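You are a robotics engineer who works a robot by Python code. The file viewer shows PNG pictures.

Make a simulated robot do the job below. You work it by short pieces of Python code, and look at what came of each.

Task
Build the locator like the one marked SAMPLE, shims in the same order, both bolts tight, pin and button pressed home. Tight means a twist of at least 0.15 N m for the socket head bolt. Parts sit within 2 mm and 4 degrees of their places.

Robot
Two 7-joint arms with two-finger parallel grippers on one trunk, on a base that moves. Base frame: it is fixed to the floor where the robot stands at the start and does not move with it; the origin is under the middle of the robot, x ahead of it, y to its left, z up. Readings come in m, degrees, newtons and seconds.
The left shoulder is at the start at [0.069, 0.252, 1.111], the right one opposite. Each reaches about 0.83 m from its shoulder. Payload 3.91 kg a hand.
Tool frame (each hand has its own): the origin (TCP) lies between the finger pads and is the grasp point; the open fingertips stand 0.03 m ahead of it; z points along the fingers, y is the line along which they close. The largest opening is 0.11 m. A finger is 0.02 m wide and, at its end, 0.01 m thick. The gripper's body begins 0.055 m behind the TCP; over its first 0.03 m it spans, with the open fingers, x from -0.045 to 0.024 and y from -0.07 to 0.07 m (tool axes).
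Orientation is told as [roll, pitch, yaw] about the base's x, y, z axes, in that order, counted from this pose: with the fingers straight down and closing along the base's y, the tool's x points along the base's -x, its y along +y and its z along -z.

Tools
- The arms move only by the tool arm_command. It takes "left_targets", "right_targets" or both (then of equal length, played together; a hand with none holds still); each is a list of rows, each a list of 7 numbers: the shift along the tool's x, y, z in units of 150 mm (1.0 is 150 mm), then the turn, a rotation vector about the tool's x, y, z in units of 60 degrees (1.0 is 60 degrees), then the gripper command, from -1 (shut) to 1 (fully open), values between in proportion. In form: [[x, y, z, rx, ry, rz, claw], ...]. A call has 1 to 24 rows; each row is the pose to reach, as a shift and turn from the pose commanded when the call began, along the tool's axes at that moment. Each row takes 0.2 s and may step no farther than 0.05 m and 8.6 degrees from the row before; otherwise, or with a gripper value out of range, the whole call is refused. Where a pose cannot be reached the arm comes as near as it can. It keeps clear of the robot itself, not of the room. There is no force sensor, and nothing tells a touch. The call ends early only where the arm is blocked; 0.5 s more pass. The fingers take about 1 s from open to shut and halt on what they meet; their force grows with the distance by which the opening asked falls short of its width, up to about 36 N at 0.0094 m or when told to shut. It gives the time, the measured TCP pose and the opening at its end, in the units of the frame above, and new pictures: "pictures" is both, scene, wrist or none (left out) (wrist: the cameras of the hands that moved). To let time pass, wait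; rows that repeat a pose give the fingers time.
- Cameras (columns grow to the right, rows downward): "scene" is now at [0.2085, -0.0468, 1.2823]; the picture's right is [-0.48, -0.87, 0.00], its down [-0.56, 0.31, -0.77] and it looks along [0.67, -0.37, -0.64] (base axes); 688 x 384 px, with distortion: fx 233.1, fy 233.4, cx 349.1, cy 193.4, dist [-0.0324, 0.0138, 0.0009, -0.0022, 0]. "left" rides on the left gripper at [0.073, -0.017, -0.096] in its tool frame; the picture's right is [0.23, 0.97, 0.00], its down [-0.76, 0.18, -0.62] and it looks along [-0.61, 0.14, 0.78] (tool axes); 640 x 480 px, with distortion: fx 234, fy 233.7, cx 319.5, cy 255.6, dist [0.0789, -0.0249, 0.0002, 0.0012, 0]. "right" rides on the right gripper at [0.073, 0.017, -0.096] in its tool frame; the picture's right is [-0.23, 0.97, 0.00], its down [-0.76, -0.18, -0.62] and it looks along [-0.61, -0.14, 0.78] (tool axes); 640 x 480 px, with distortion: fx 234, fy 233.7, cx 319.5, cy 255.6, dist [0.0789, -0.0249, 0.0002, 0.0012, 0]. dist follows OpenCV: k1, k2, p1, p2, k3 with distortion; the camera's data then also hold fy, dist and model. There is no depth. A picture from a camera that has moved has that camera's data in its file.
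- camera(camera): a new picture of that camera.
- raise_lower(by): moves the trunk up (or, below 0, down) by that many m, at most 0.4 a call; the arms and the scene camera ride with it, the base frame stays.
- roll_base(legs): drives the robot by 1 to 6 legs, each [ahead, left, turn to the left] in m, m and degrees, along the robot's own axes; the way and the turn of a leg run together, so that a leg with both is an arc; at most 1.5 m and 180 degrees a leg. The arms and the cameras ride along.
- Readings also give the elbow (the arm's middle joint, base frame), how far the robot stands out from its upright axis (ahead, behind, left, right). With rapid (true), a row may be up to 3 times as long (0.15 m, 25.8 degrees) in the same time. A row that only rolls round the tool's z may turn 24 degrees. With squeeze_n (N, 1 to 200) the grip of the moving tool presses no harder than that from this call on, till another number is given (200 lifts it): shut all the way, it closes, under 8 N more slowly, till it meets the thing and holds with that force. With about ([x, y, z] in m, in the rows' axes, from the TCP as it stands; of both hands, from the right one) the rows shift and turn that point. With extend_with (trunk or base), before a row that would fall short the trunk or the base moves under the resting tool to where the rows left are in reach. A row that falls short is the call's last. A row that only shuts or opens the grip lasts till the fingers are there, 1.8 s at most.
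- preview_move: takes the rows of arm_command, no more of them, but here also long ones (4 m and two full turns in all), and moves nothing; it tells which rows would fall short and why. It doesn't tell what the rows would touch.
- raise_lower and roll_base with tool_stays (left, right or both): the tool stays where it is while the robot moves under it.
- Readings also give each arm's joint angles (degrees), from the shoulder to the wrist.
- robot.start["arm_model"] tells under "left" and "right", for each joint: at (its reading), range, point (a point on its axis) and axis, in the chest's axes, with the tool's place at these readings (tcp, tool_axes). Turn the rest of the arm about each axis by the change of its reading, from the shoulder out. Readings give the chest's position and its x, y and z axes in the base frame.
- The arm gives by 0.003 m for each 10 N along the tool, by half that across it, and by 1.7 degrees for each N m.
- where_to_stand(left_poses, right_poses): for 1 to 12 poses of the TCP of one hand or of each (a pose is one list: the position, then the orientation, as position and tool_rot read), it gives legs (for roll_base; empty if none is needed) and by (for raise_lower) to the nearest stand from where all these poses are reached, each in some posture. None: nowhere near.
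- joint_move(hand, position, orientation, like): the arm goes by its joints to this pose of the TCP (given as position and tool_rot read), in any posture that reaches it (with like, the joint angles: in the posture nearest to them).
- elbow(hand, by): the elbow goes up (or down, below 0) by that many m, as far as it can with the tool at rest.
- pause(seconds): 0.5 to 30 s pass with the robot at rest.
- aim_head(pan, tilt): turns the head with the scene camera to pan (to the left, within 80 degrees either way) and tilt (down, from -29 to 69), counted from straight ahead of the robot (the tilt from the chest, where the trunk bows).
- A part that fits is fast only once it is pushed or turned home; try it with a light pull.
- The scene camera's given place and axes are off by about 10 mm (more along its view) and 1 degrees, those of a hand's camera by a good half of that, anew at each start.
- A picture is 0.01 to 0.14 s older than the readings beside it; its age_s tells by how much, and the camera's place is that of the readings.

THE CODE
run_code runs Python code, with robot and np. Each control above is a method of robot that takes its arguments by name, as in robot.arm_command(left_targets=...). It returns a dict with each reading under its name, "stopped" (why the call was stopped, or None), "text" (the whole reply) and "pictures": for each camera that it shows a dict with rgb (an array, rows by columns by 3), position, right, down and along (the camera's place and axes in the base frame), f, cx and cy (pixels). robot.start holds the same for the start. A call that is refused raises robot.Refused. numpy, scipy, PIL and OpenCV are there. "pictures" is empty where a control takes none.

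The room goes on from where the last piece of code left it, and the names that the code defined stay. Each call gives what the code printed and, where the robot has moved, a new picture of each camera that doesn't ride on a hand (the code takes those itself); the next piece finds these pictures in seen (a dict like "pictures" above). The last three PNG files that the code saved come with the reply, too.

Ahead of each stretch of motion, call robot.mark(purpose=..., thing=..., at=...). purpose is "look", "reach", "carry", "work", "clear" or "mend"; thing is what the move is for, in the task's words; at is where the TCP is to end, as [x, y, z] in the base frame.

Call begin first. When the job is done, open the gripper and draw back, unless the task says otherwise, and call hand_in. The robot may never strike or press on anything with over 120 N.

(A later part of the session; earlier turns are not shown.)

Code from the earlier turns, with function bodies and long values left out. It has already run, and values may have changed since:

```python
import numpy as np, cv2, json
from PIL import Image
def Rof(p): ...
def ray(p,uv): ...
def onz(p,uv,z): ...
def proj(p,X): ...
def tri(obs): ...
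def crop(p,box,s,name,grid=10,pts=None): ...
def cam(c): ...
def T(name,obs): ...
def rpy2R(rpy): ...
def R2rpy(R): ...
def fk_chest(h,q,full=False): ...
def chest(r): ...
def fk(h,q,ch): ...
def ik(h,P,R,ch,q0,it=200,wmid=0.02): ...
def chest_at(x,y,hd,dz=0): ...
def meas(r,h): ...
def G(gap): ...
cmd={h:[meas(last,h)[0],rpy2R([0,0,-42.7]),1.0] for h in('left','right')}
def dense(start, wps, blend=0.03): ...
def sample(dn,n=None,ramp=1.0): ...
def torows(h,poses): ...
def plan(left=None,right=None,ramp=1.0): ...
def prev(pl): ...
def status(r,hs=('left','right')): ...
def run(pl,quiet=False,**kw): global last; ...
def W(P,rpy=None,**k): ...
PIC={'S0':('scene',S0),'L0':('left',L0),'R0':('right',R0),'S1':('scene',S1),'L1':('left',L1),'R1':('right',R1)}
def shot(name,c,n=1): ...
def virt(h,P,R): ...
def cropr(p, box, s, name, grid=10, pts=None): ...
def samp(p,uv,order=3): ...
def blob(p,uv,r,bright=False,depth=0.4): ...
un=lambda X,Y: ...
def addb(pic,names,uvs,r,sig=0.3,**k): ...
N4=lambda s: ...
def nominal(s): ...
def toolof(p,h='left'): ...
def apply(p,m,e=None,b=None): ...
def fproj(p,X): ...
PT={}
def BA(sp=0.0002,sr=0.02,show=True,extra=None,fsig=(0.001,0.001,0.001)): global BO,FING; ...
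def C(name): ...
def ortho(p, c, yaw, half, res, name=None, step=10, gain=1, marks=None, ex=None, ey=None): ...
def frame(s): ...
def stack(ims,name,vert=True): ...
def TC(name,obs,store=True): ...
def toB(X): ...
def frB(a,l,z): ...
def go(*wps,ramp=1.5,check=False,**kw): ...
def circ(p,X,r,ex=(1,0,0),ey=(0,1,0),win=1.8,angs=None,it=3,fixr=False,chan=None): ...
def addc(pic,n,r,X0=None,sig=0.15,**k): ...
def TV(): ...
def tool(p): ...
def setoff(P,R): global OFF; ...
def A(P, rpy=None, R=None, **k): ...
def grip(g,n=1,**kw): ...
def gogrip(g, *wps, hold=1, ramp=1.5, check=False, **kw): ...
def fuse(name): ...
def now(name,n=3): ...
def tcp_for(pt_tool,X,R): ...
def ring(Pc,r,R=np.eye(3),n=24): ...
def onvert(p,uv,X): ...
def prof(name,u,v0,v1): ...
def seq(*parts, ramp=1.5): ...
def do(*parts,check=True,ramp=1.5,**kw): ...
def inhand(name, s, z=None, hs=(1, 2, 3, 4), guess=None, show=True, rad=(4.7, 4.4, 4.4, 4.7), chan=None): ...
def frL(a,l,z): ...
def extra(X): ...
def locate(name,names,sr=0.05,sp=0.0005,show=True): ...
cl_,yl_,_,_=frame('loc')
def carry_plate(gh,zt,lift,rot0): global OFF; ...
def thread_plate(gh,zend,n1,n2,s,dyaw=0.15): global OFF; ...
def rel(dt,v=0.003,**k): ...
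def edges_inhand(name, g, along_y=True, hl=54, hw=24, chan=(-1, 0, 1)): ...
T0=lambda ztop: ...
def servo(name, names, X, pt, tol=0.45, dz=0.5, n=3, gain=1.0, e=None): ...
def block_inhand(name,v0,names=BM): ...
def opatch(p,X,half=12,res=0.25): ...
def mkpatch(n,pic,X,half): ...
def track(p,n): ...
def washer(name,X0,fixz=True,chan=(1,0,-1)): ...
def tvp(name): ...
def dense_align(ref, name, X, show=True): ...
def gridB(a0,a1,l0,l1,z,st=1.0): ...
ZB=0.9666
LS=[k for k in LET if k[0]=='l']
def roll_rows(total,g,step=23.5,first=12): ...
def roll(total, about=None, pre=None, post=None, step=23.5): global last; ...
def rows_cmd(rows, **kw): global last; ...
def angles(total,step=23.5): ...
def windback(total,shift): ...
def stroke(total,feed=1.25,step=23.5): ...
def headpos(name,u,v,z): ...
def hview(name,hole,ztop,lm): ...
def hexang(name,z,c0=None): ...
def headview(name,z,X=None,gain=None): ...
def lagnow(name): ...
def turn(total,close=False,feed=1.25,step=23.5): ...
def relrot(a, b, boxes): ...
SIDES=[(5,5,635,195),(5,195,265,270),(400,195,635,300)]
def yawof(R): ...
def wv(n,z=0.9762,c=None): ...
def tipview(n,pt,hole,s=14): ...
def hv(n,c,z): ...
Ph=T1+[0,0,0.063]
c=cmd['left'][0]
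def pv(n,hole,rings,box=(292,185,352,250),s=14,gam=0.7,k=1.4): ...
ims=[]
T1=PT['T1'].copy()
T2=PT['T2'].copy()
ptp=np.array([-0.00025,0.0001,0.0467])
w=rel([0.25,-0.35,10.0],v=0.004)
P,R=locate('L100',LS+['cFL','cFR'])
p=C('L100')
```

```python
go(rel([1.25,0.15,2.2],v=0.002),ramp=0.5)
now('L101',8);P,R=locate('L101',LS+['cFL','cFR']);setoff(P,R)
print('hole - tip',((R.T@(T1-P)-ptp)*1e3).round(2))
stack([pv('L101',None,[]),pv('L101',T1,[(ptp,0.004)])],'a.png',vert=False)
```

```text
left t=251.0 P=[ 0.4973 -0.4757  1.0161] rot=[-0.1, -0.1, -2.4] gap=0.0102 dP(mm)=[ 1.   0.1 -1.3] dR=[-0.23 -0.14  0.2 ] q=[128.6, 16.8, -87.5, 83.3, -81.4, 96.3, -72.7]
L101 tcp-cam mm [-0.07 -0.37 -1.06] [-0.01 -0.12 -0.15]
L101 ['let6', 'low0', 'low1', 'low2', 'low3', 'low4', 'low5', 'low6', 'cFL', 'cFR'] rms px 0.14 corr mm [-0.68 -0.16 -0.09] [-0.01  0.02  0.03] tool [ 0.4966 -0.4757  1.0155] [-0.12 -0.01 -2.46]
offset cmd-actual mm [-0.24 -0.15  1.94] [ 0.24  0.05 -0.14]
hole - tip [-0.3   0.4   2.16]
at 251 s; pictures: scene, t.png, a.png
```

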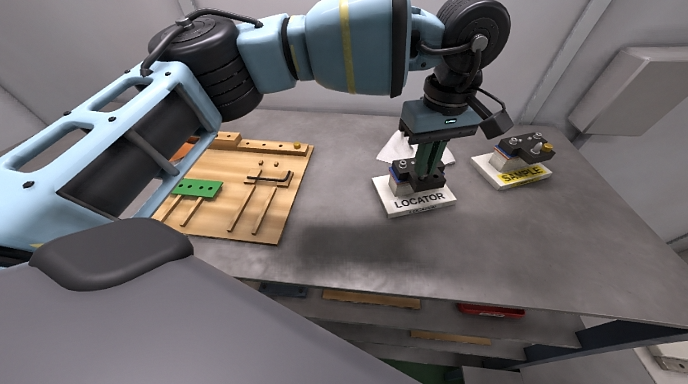

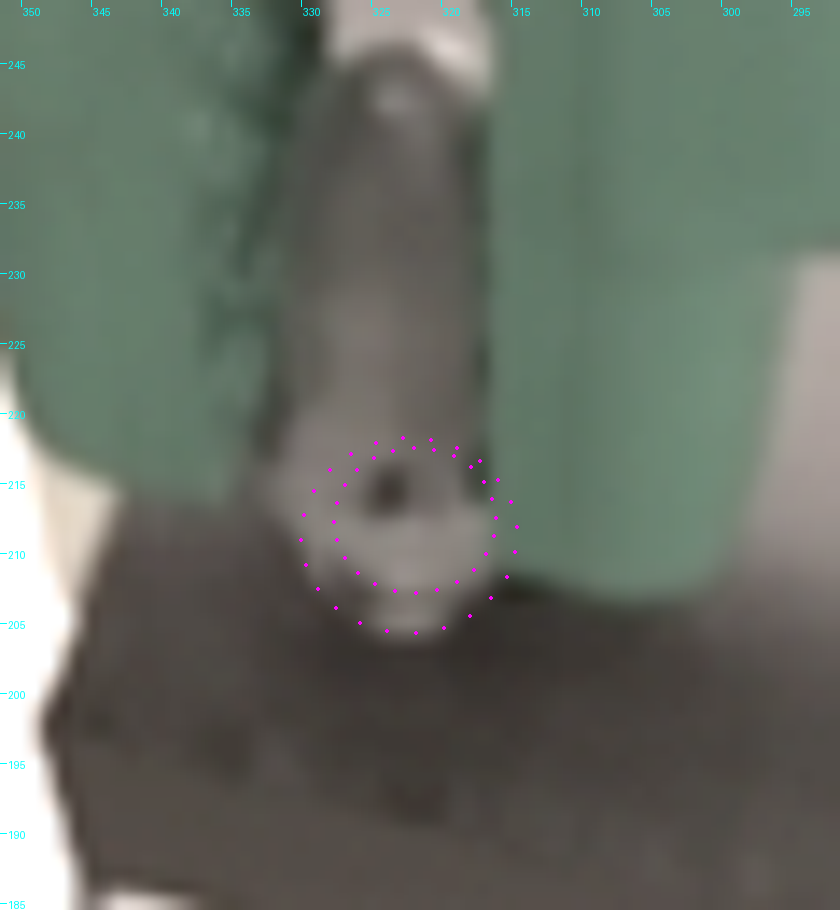

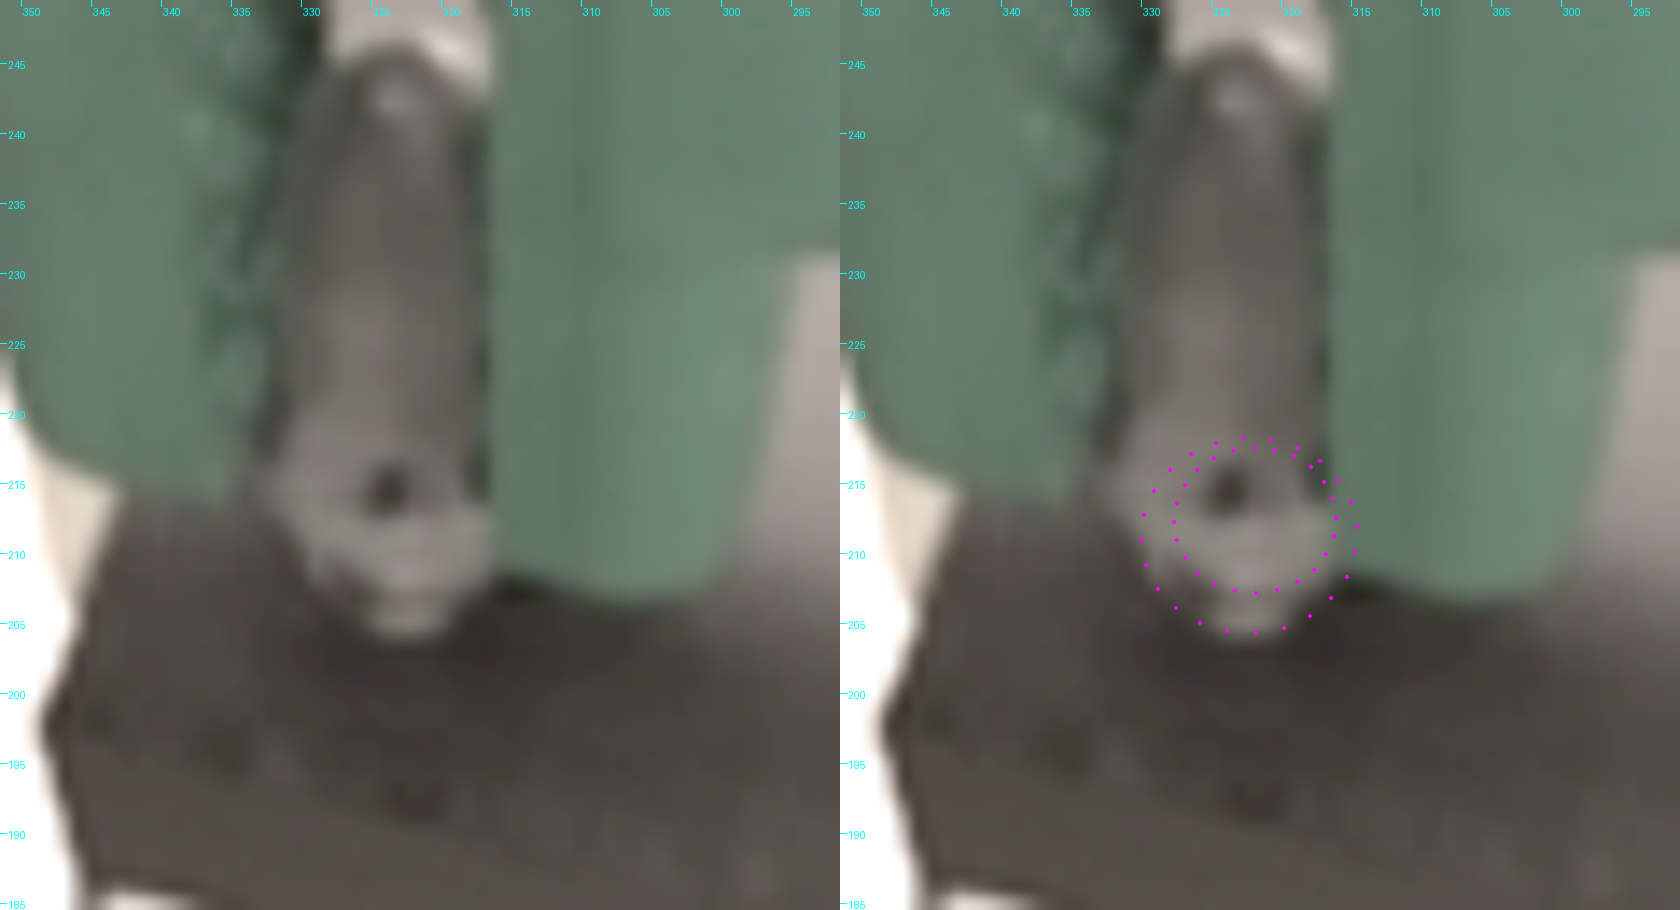

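```python
robot.mark(purpose='work',thing='pin (press home)',at=[float(T1[0]),float(T1[1]),float(ZB+0.0340)])
go(rel([0,0.15,7],v=0.0025),ramp=1.0)
now('L102',8);P,R=locate('L102',LS+['cFL','cFR']);print('cmd-actual',((cmd['left'][0]-P)*1e3).round(2))
print('hole - tip',((R.T@(T1-P)-ptp)*1e3).round(2))
stack([pv('L101',None,[]),pv('L102',None,[])],'a.png',vert=False)
```

```text
left t=252.0 P=[ 0.4978 -0.4761  1.0106] rot=[-0.2, -0.2, -2.4] gap=0.0102 dP(mm)=[ 1.5 -0.5  0.2] dR=[-0.33 -0.24  0.2 ] q=[128.1, 17.0, -87.7, 83.7, -81.8, 95.8, -72.6]
L102 tcp-cam mm [-1.83 -0.29  0.71] [ 0.15 -0.1   0.1 ]
L102 ['low0', 'low1', 'low2', 'low3', 'low4', 'low5', 'low6', 'cFL', 'cFR'] rms px 0.11 corr mm [-0.24  0.68 -0.95] [ 0.03  0.01 -0.02] tool [ 0.4966 -0.4752  1.01  ] [-0.08 -0.12 -2.35]
cmd-actual [-0.32 -0.42  0.41]
hole - tip [-0.15 -0.08 -3.3 ]
at 252 s; pictures: scene, t.png, a.png
```

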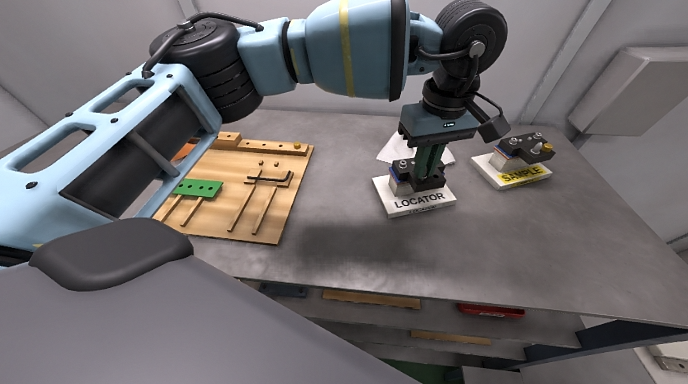

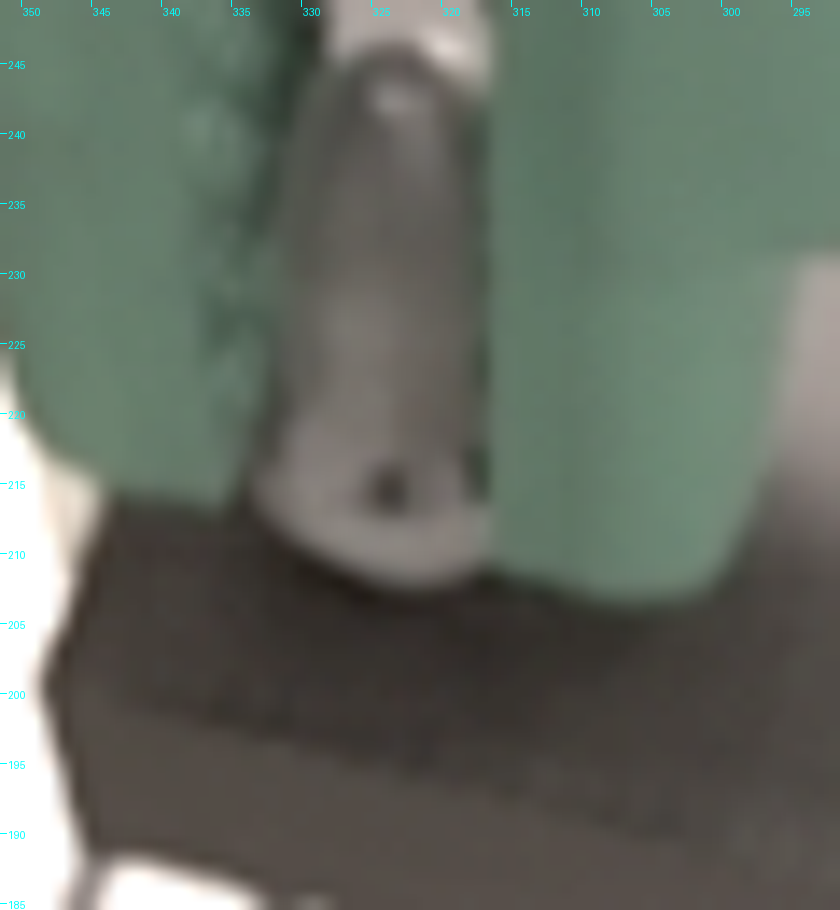

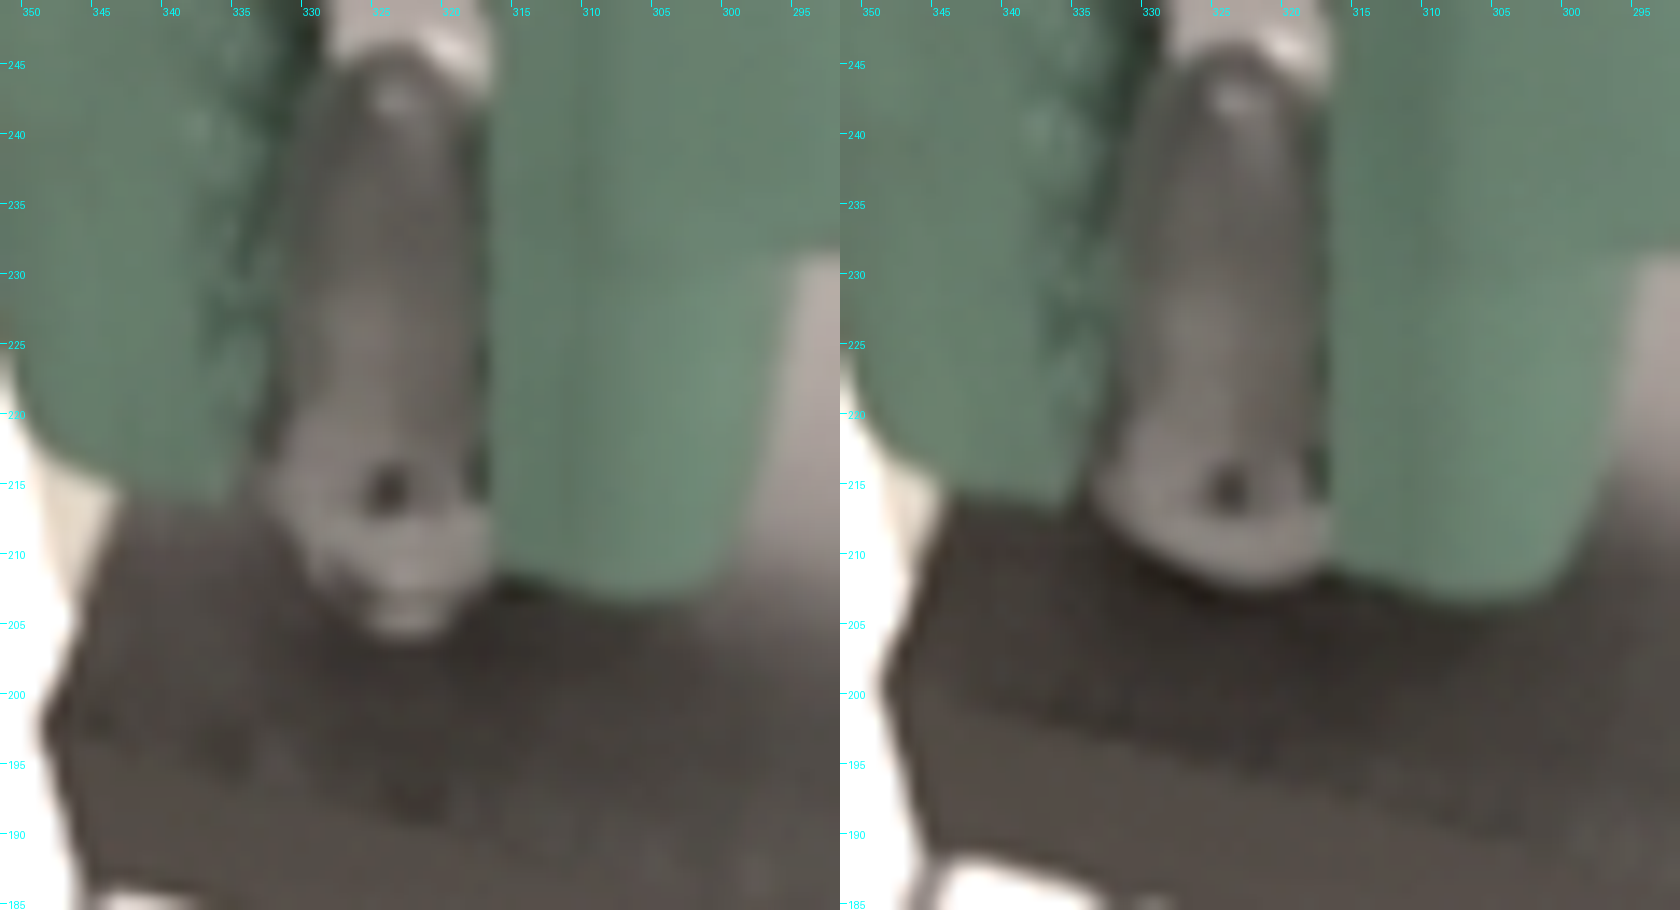

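```python
go(rel([0,0,17.5],v=0.003),ramp=1.0)
now('L103',8);P,R=locate('L103',LS+['cFL','cFR']);print('cmd-actual',((cmd['left'][0]-P)*1e3).round(2))
print('hole in tool',((R.T@(T1-P))*1e3).round(2))
stack([pv('L102',None,[]),pv('L103',None,[])],'a.png',vert=False)
```

```text
left t=253.8 P=[ 0.4961 -0.4748  1.0021] rot=[-0.3, -0.4, -2.4] gap=0.0102 dP(mm)=[-0.2  0.8  9.2] dR=[-0.44 -0.43  0.2 ] q=[127.3, 17.1, -88.0, 84.2, -82.9, 95.0, -72.3]
L103 tcp-cam mm [ 0.17  0.84 -0.14] [-0.06 -0.03  0.03]
L103 ['low0', 'low1', 'low2', 'low3', 'low4', 'low5', 'low6', 'cFL', 'cFR'] rms px 0.08 corr mm [0.29 0.14 0.11] [ 0.01 -0.01  0.01] tool [ 0.4965 -0.4751  1.0022] [-0.32 -0.39 -2.38]
cmd-actual [-0.18 -0.55 -9.26]
hole in tool [-0.41  0.01 35.56]
at 254 s; pictures: scene, t.png, a.png
```

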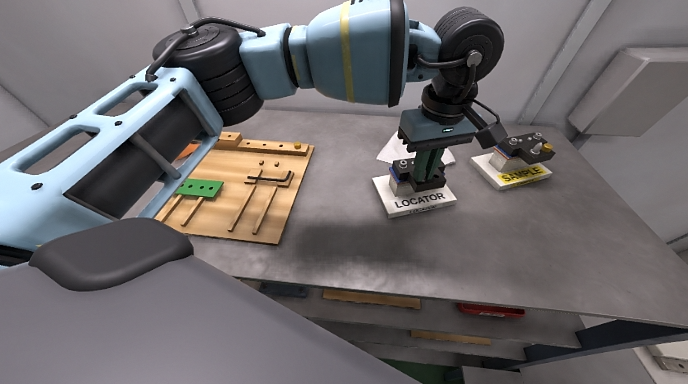

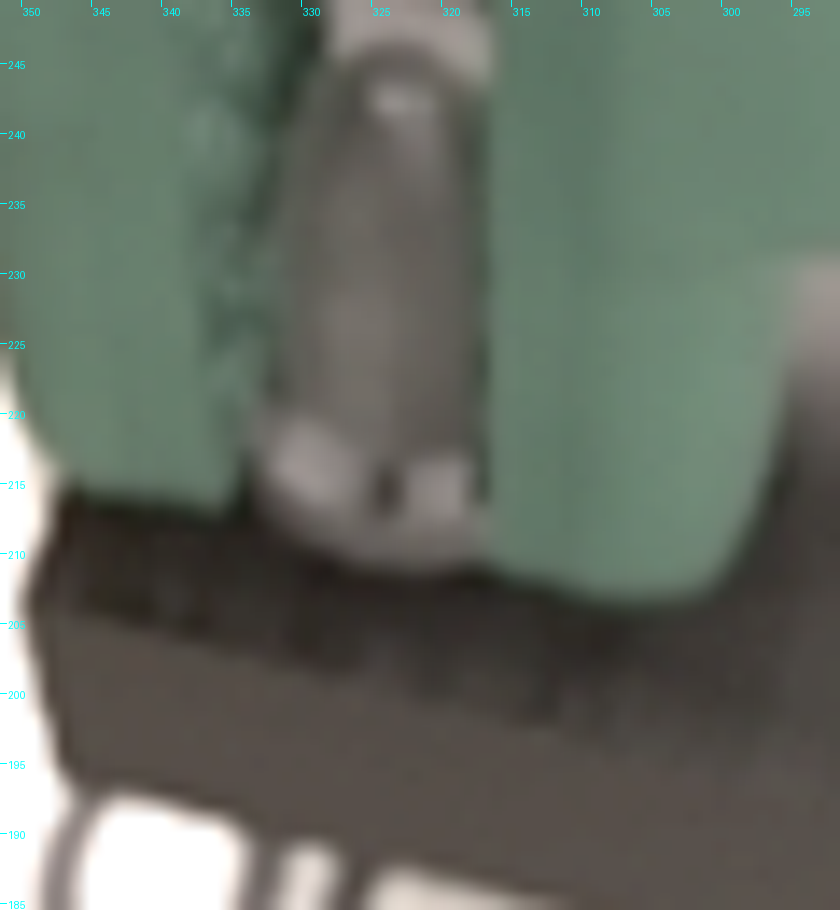

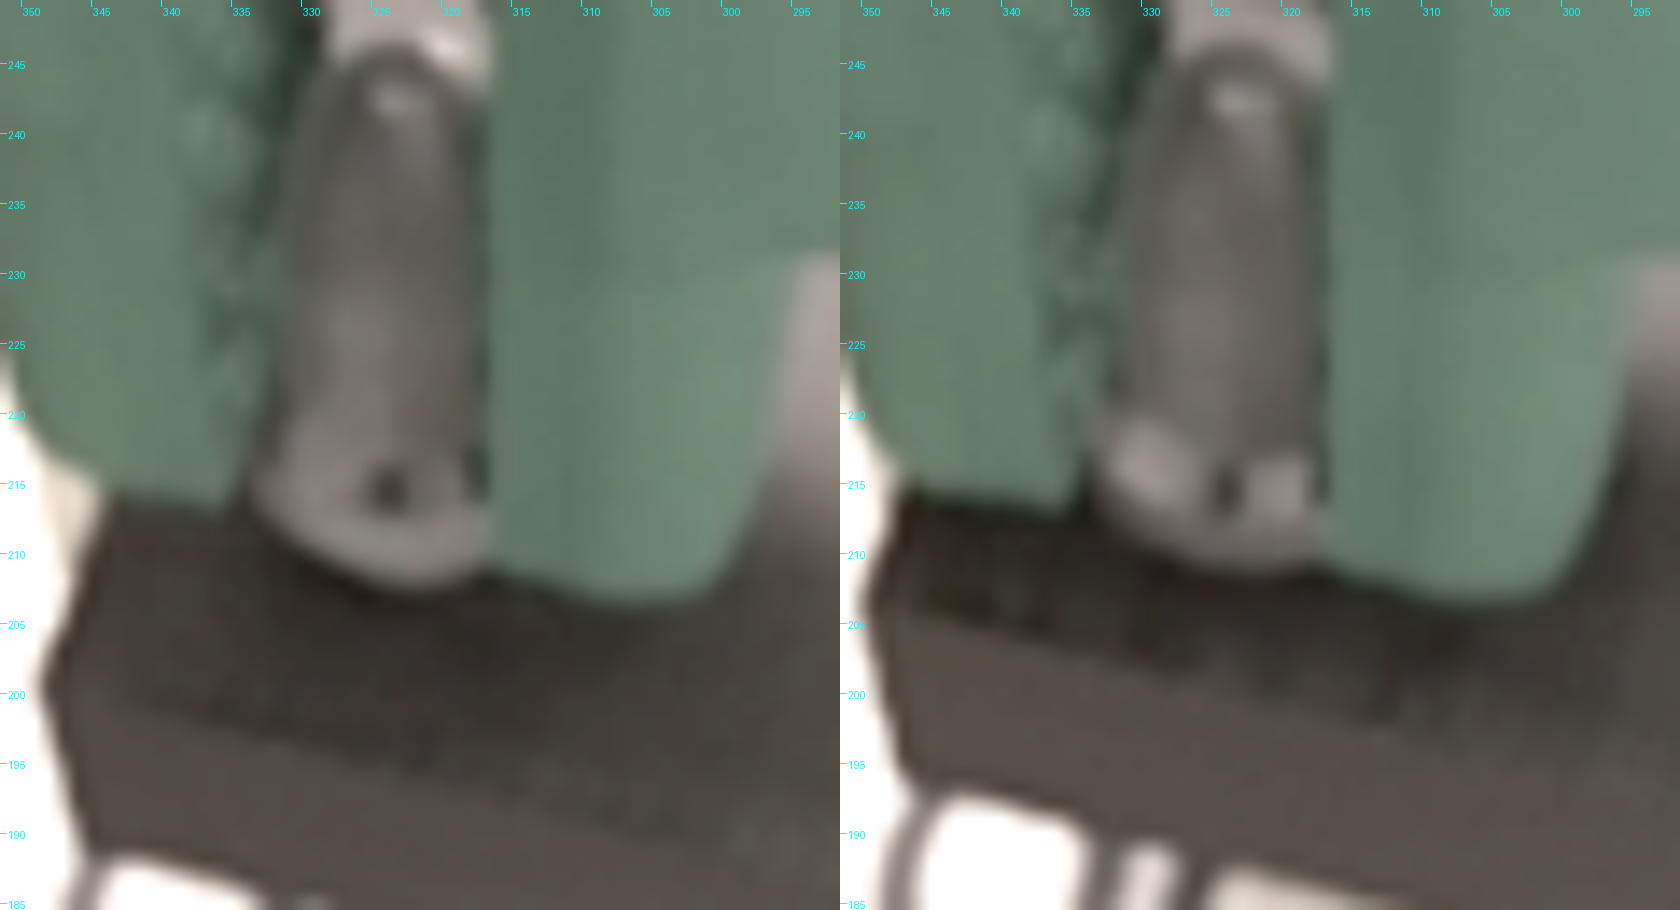

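```python
go(rel([0,0,7],v=0.003),ramp=1.0)
now('L104',8);P,R=locate('L104',LS+['cFL','cFR']);print('cmd-actual',((cmd['left'][0]-P)*1e3).round(2))
print('hole in tool',((R.T@(T1-P))*1e3).round(2))
relrot('L103','L104',SIDES)
stack([pv('L103',None,[]),pv('L104',None,[])],'a.png',vert=False)
```

```text
left t=255.0 P=[ 0.496  -0.4749  1.0012] rot=[-0.5, -0.4, -2.4] gap=0.0104 dP(mm)=[-0.3  0.7 15.3] dR=[-0.64 -0.42  0.2 ] q=[127.1, 17.2, -88.0, 84.3, -83.1, 94.8, -72.3]
L104 tcp-cam mm [ 1.47 -0.15 -1.02] [-0.13 -0.11  0.01]
L104 ['low0', 'low1', 'low2', 'low3', 'low4', 'low5', 'low6', 'cFL', 'cFR'] rms px 0.09 corr mm [-0.22  0.01  0.06] [0.01 0.   0.02] tool [ 0.4965 -0.4748  1.0007] [-0.58 -0.32 -2.38]
cmd-actual [ -0.21  -0.76 -14.85]
hole in tool [-0.44 -0.08 34.15]
L103 -> L104 shift mm [-0.05  0.12 -1.38] turn deg [-0.193  0.047  0.009] 24290
at 255 s; pictures: scene, t.png, a.png
```

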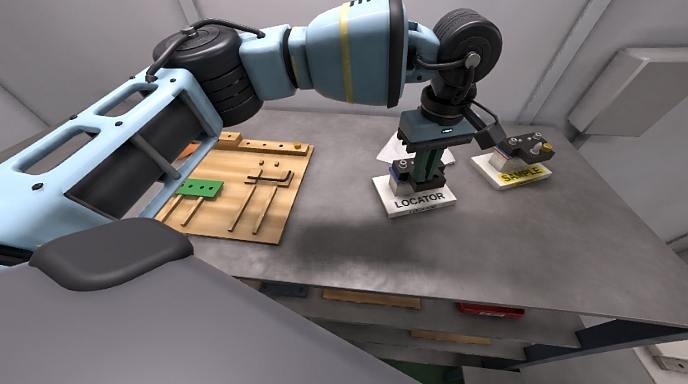

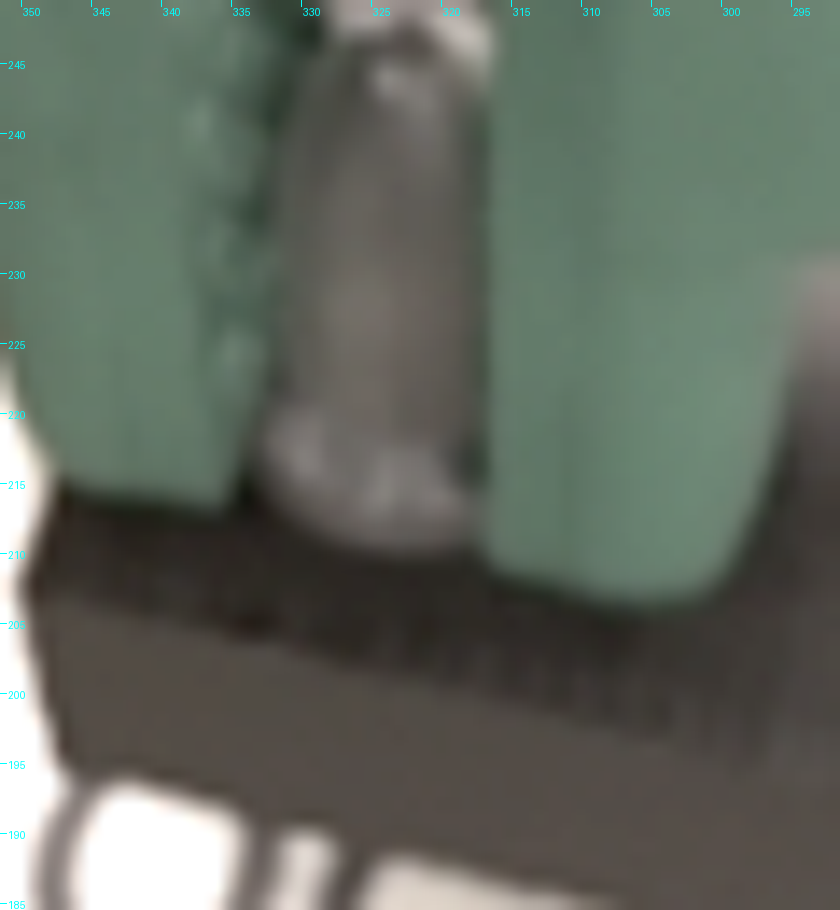

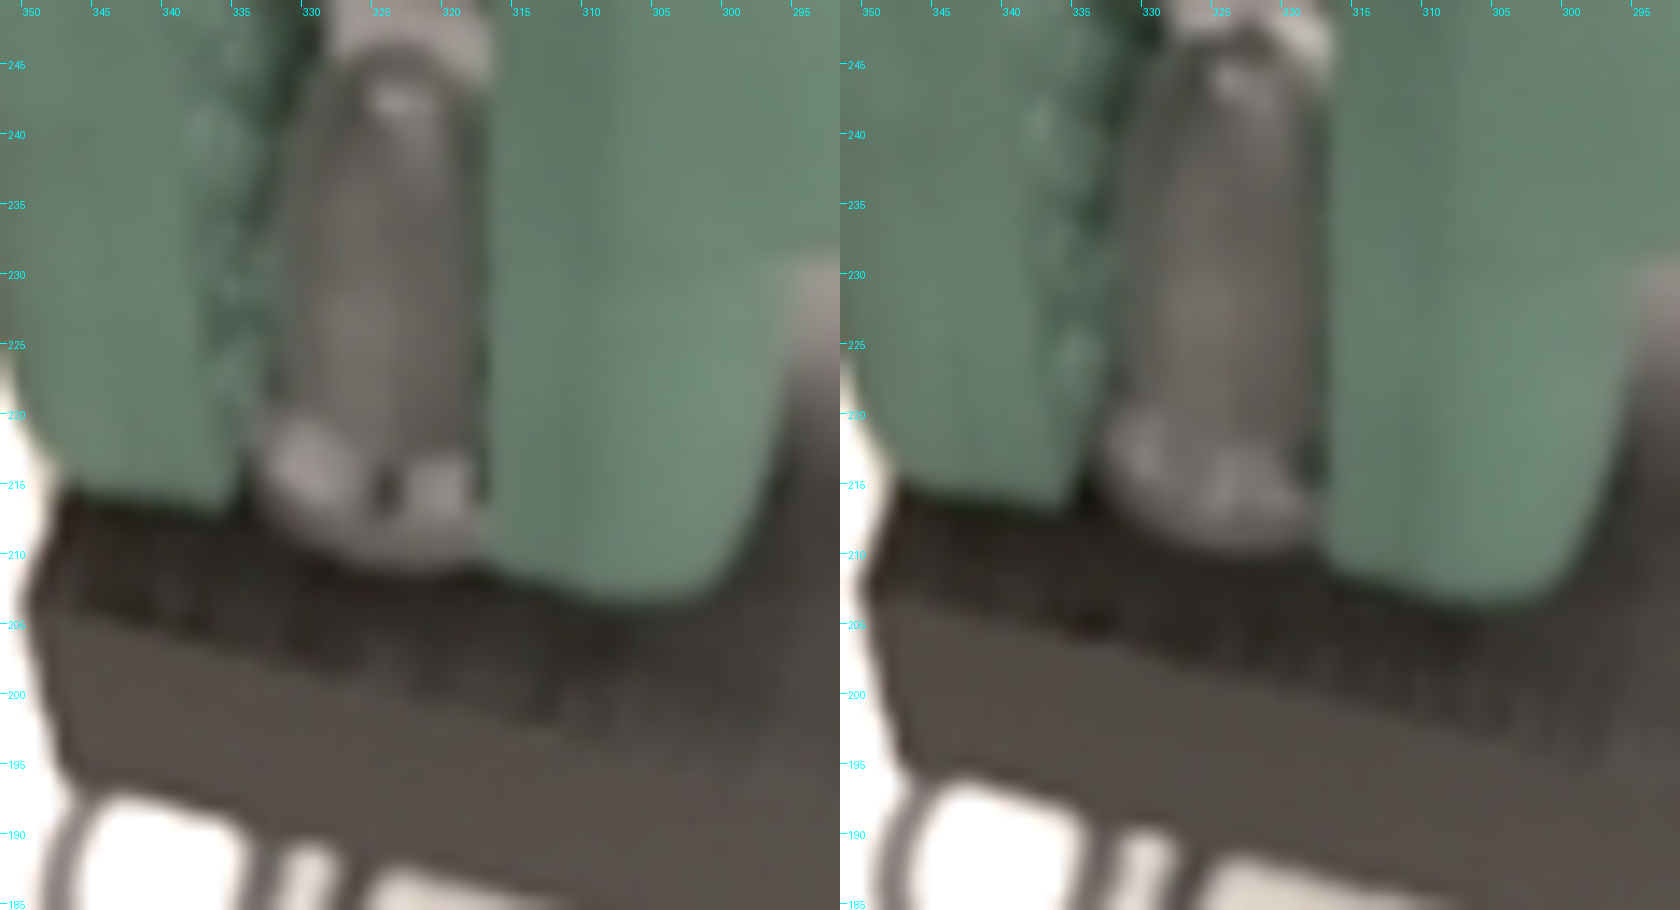

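```python
go(rel([0,0,6],v=0.003),ramp=1.0)
now('L105',8);P,R=locate('L105',LS+['cFL','cFR']);print('cmd-actual',((cmd['left'][0]-P)*1e3).round(2))
print('hole in tool',((R.T@(T1-P))*1e3).round(2))
relrot('L104','L105',SIDES)
stack([pv('L104',None,[]),pv('L105',None,[])],'a.png',vert=False)
```

```text
left t=255.9 P=[ 0.4959 -0.4748  1.0011] rot=[-0.6, -0.5, -2.4] gap=0.0104 dP(mm)=[-0.4  0.8 21.2] dR=[-0.74 -0.52  0.2 ] q=[127.0, 17.3, -88.0, 84.5, -83.3, 94.6, -72.2]
L105 tcp-cam mm [ 0.33 -0.49 -1.16] [-0.21  0.02 -0.  ]
L105 ['low0', 'low1', 'low2', 'low3', 'low4', 'low5', 'low6', 'cFL', 'cFR'] rms px 0.1 corr mm [ 0.18 -0.32  0.17] [-0.01 -0.01  0.03] tool [ 0.4963 -0.4749  1.0007] [-0.74 -0.52 -2.37]
cmd-actual [  0.02  -0.71 -20.8 ]
hole in tool [-0.56  0.06 34.11]
L104 -> L105 shift mm [-0.07  0.13 -0.12] turn deg [-0.251 -0.096  0.032] 24315
at 256 s; pictures: scene, t.png, a.png
```

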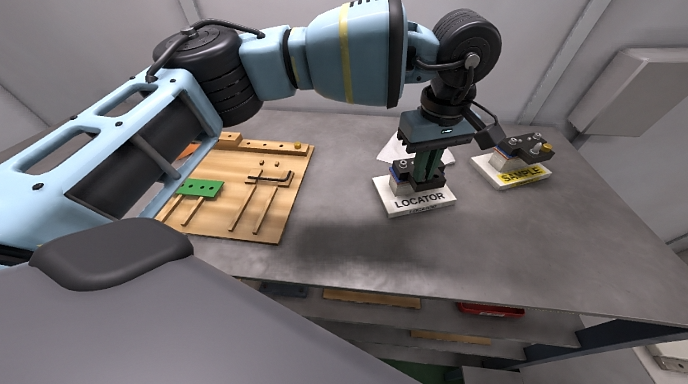

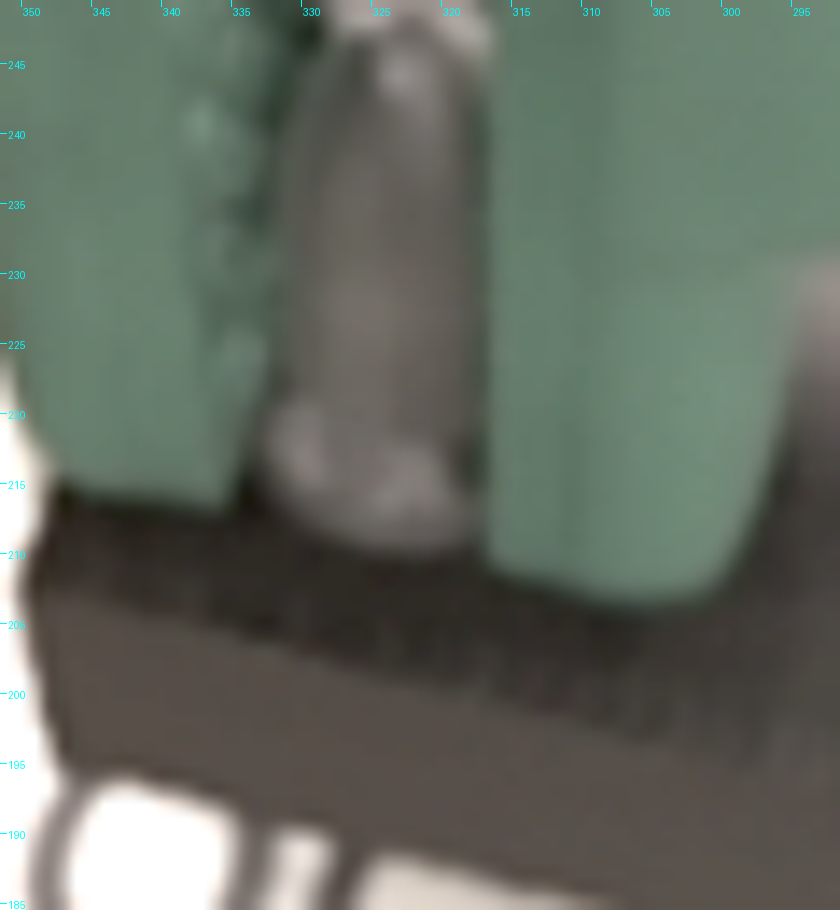

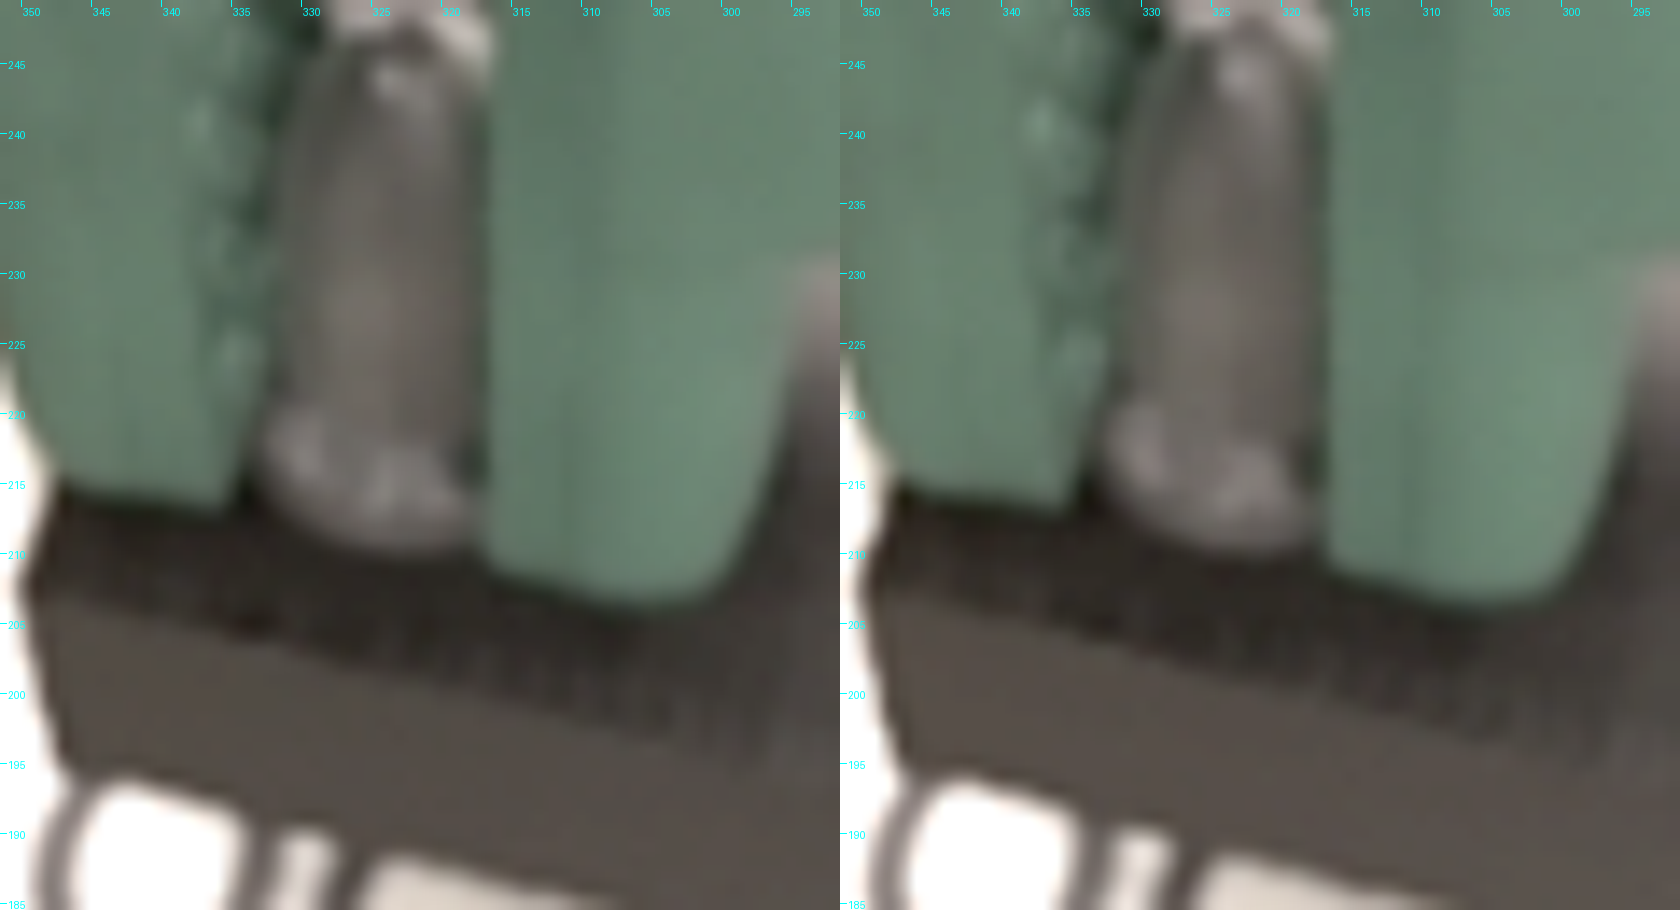

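```python
robot.mark(purpose='work',thing='pin (light pull to check)',at=[float(T1[0]),float(T1[1]),1.001])
rows_cmd([(0,0,z,0,-1) for z in (-4,-11,-17,-21,-23,-23.9,-24.2)])
now('L106',8);P,R=locate('L106',LS+['cFL','cFR']);print('cmd-actual',((cmd['left'][0]-P)*1e3).round(2))
print('hole in tool',((R.T@(T1-P))*1e3).round(2))
relrot('L105','L106',SIDES)
stack([pv('L105',None,[]),pv('L106',None,[])],'a.png',vert=False)
```

```text
left t=257.4 P=[ 0.4962 -0.4754  1.0012] rot=[0.1, -0.1, -2.5] gap=0.0104 dP(mm)=[-0.1  0.2 -2.9] dR=[-0.03 -0.15  0.1 ] q=[127.2, 17.0, -87.9, 84.0, -82.6, 95.4, -72.4]
L106 tcp-cam mm [ 0.15  0.57 -1.05] [-0.07 -0.06  0.06]
L106 ['let6', 'low0', 'low1', 'low2', 'low3', 'low4', 'low5', 'low6', 'cFL', 'cFR'] rms px 0.07 corr mm [0.29 0.17 0.1 ] [ 0.   -0.01  0.02] tool [ 0.4966 -0.4755  1.0008] [ 0.05 -0.07 -2.45]
cmd-actual [-0.25 -0.13  3.31]
hole in tool [-0.51  0.21 34.2 ]
L105 -> L106 shift mm [ 0.32 -0.54  0.19] turn deg [ 0.771  0.433 -0.113] 24353
at 257 s; pictures: scene, t.png, a.png
```

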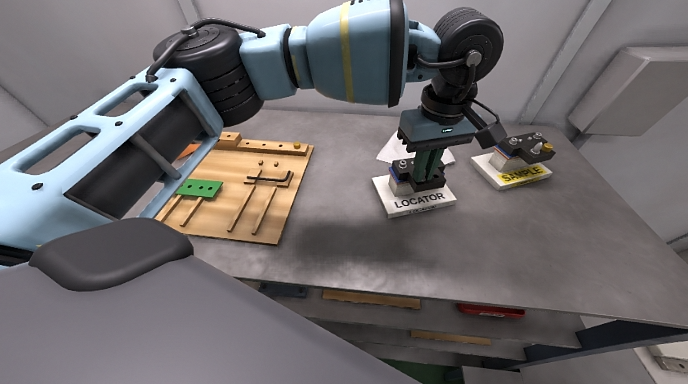

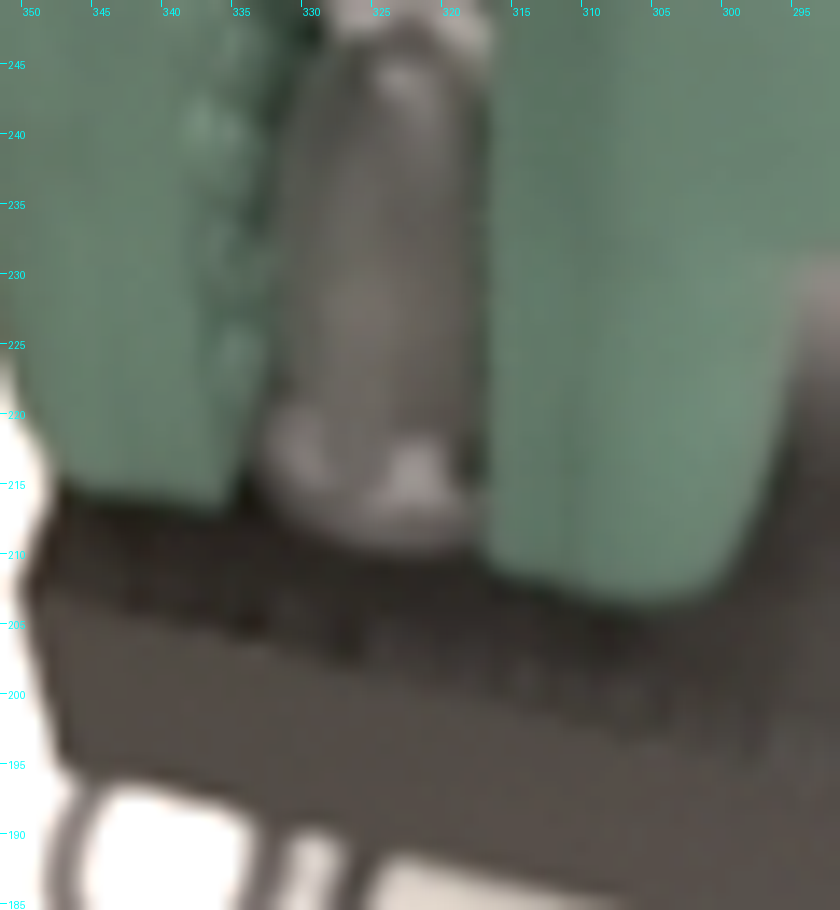

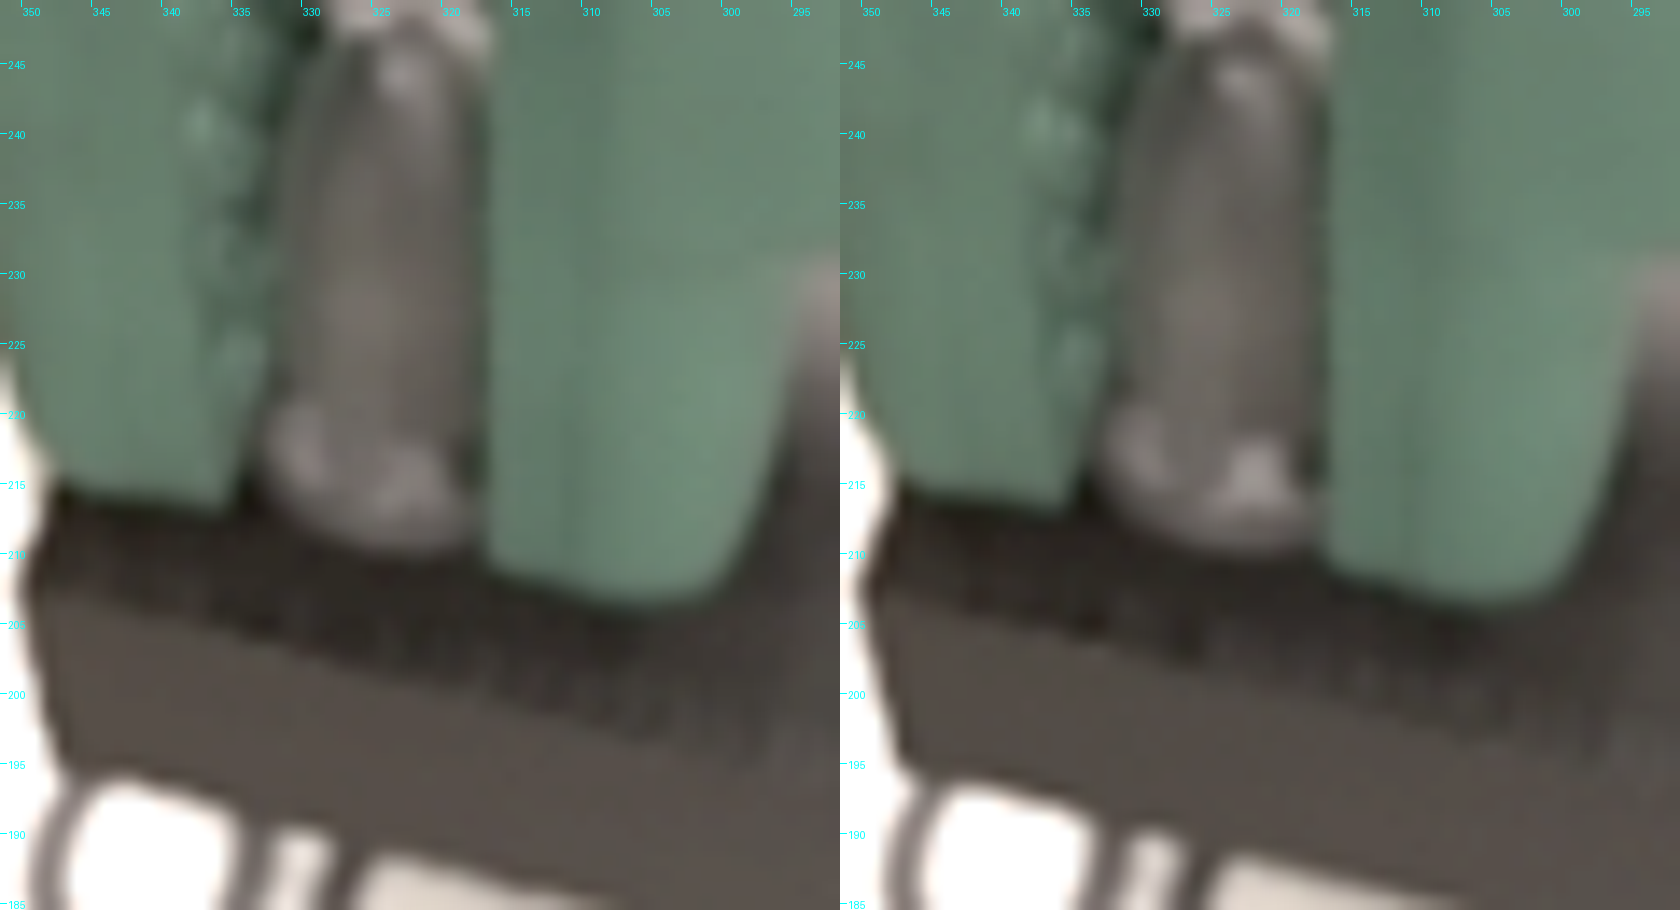

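```python
robot.mark(purpose='clear',thing='pin',at=[float(T1[0]),float(T1[1]),1.035])
grip(G(0.028))
now('L107',8);P,R=locate('L107',LS+['cFL','cFR']);print('cmd-actual',((cmd['left'][0]-P)*1e3).round(2))
relrot('L106','L107',SIDES)
p=C('L107')
q=dict(PIC['L107'][1]);q['rgb']=np.clip(255*(q['rgb']/255.)**0.7*1.4,0,255).astype(np.uint8)
pts=np.vstack([fproj(p,ring(T1,0.009)),fproj(p,ring(T1+[0,0,0.003],0.009)),fproj(p,T1+[0,0,0.025])])
cropr(q,(292,190,352,255),14,'t.png',grid=5,pts=pts);a=Image.open('t.png').copy()
cropr(q,(292,190,352,255),14,'t.png',grid=5);stack([Image.open('t.png').copy(),a],'a.png',vert=False)
```

```text
left t=258.8 P=[ 0.4967 -0.4767  1.002 ] rot=[0.1, -0.1, -2.5] gap=0.0283 dP(mm)=[ 0.4 -1.1 -2.1] dR=[-0.03 -0.15  0.1 ] q=[127.2, 16.9, -87.8, 83.8, -82.5, 95.5, -72.4]
L107 tcp-cam mm [-0.07 -1.24 -0.07] [-0.01 -0.1  -0.01]
L107 ['let6', 'low0', 'low1', 'low2', 'low3', 'low4', 'low5', 'low6', 'cFL', 'cFR'] rms px 0.07 corr mm [-0.26  0.26  0.23] [0.   0.01 0.02] tool [ 0.4964 -0.4758  1.0022] [ 0.1  -0.03 -2.48]
cmd-actual [-0.11  0.16  1.91]
L106 -> L107 shift mm [-0.2  -0.42  1.51] turn deg [0.113 0.019 0.001] 24128
at 259 s; pictures: scene, t.png, a.png
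```

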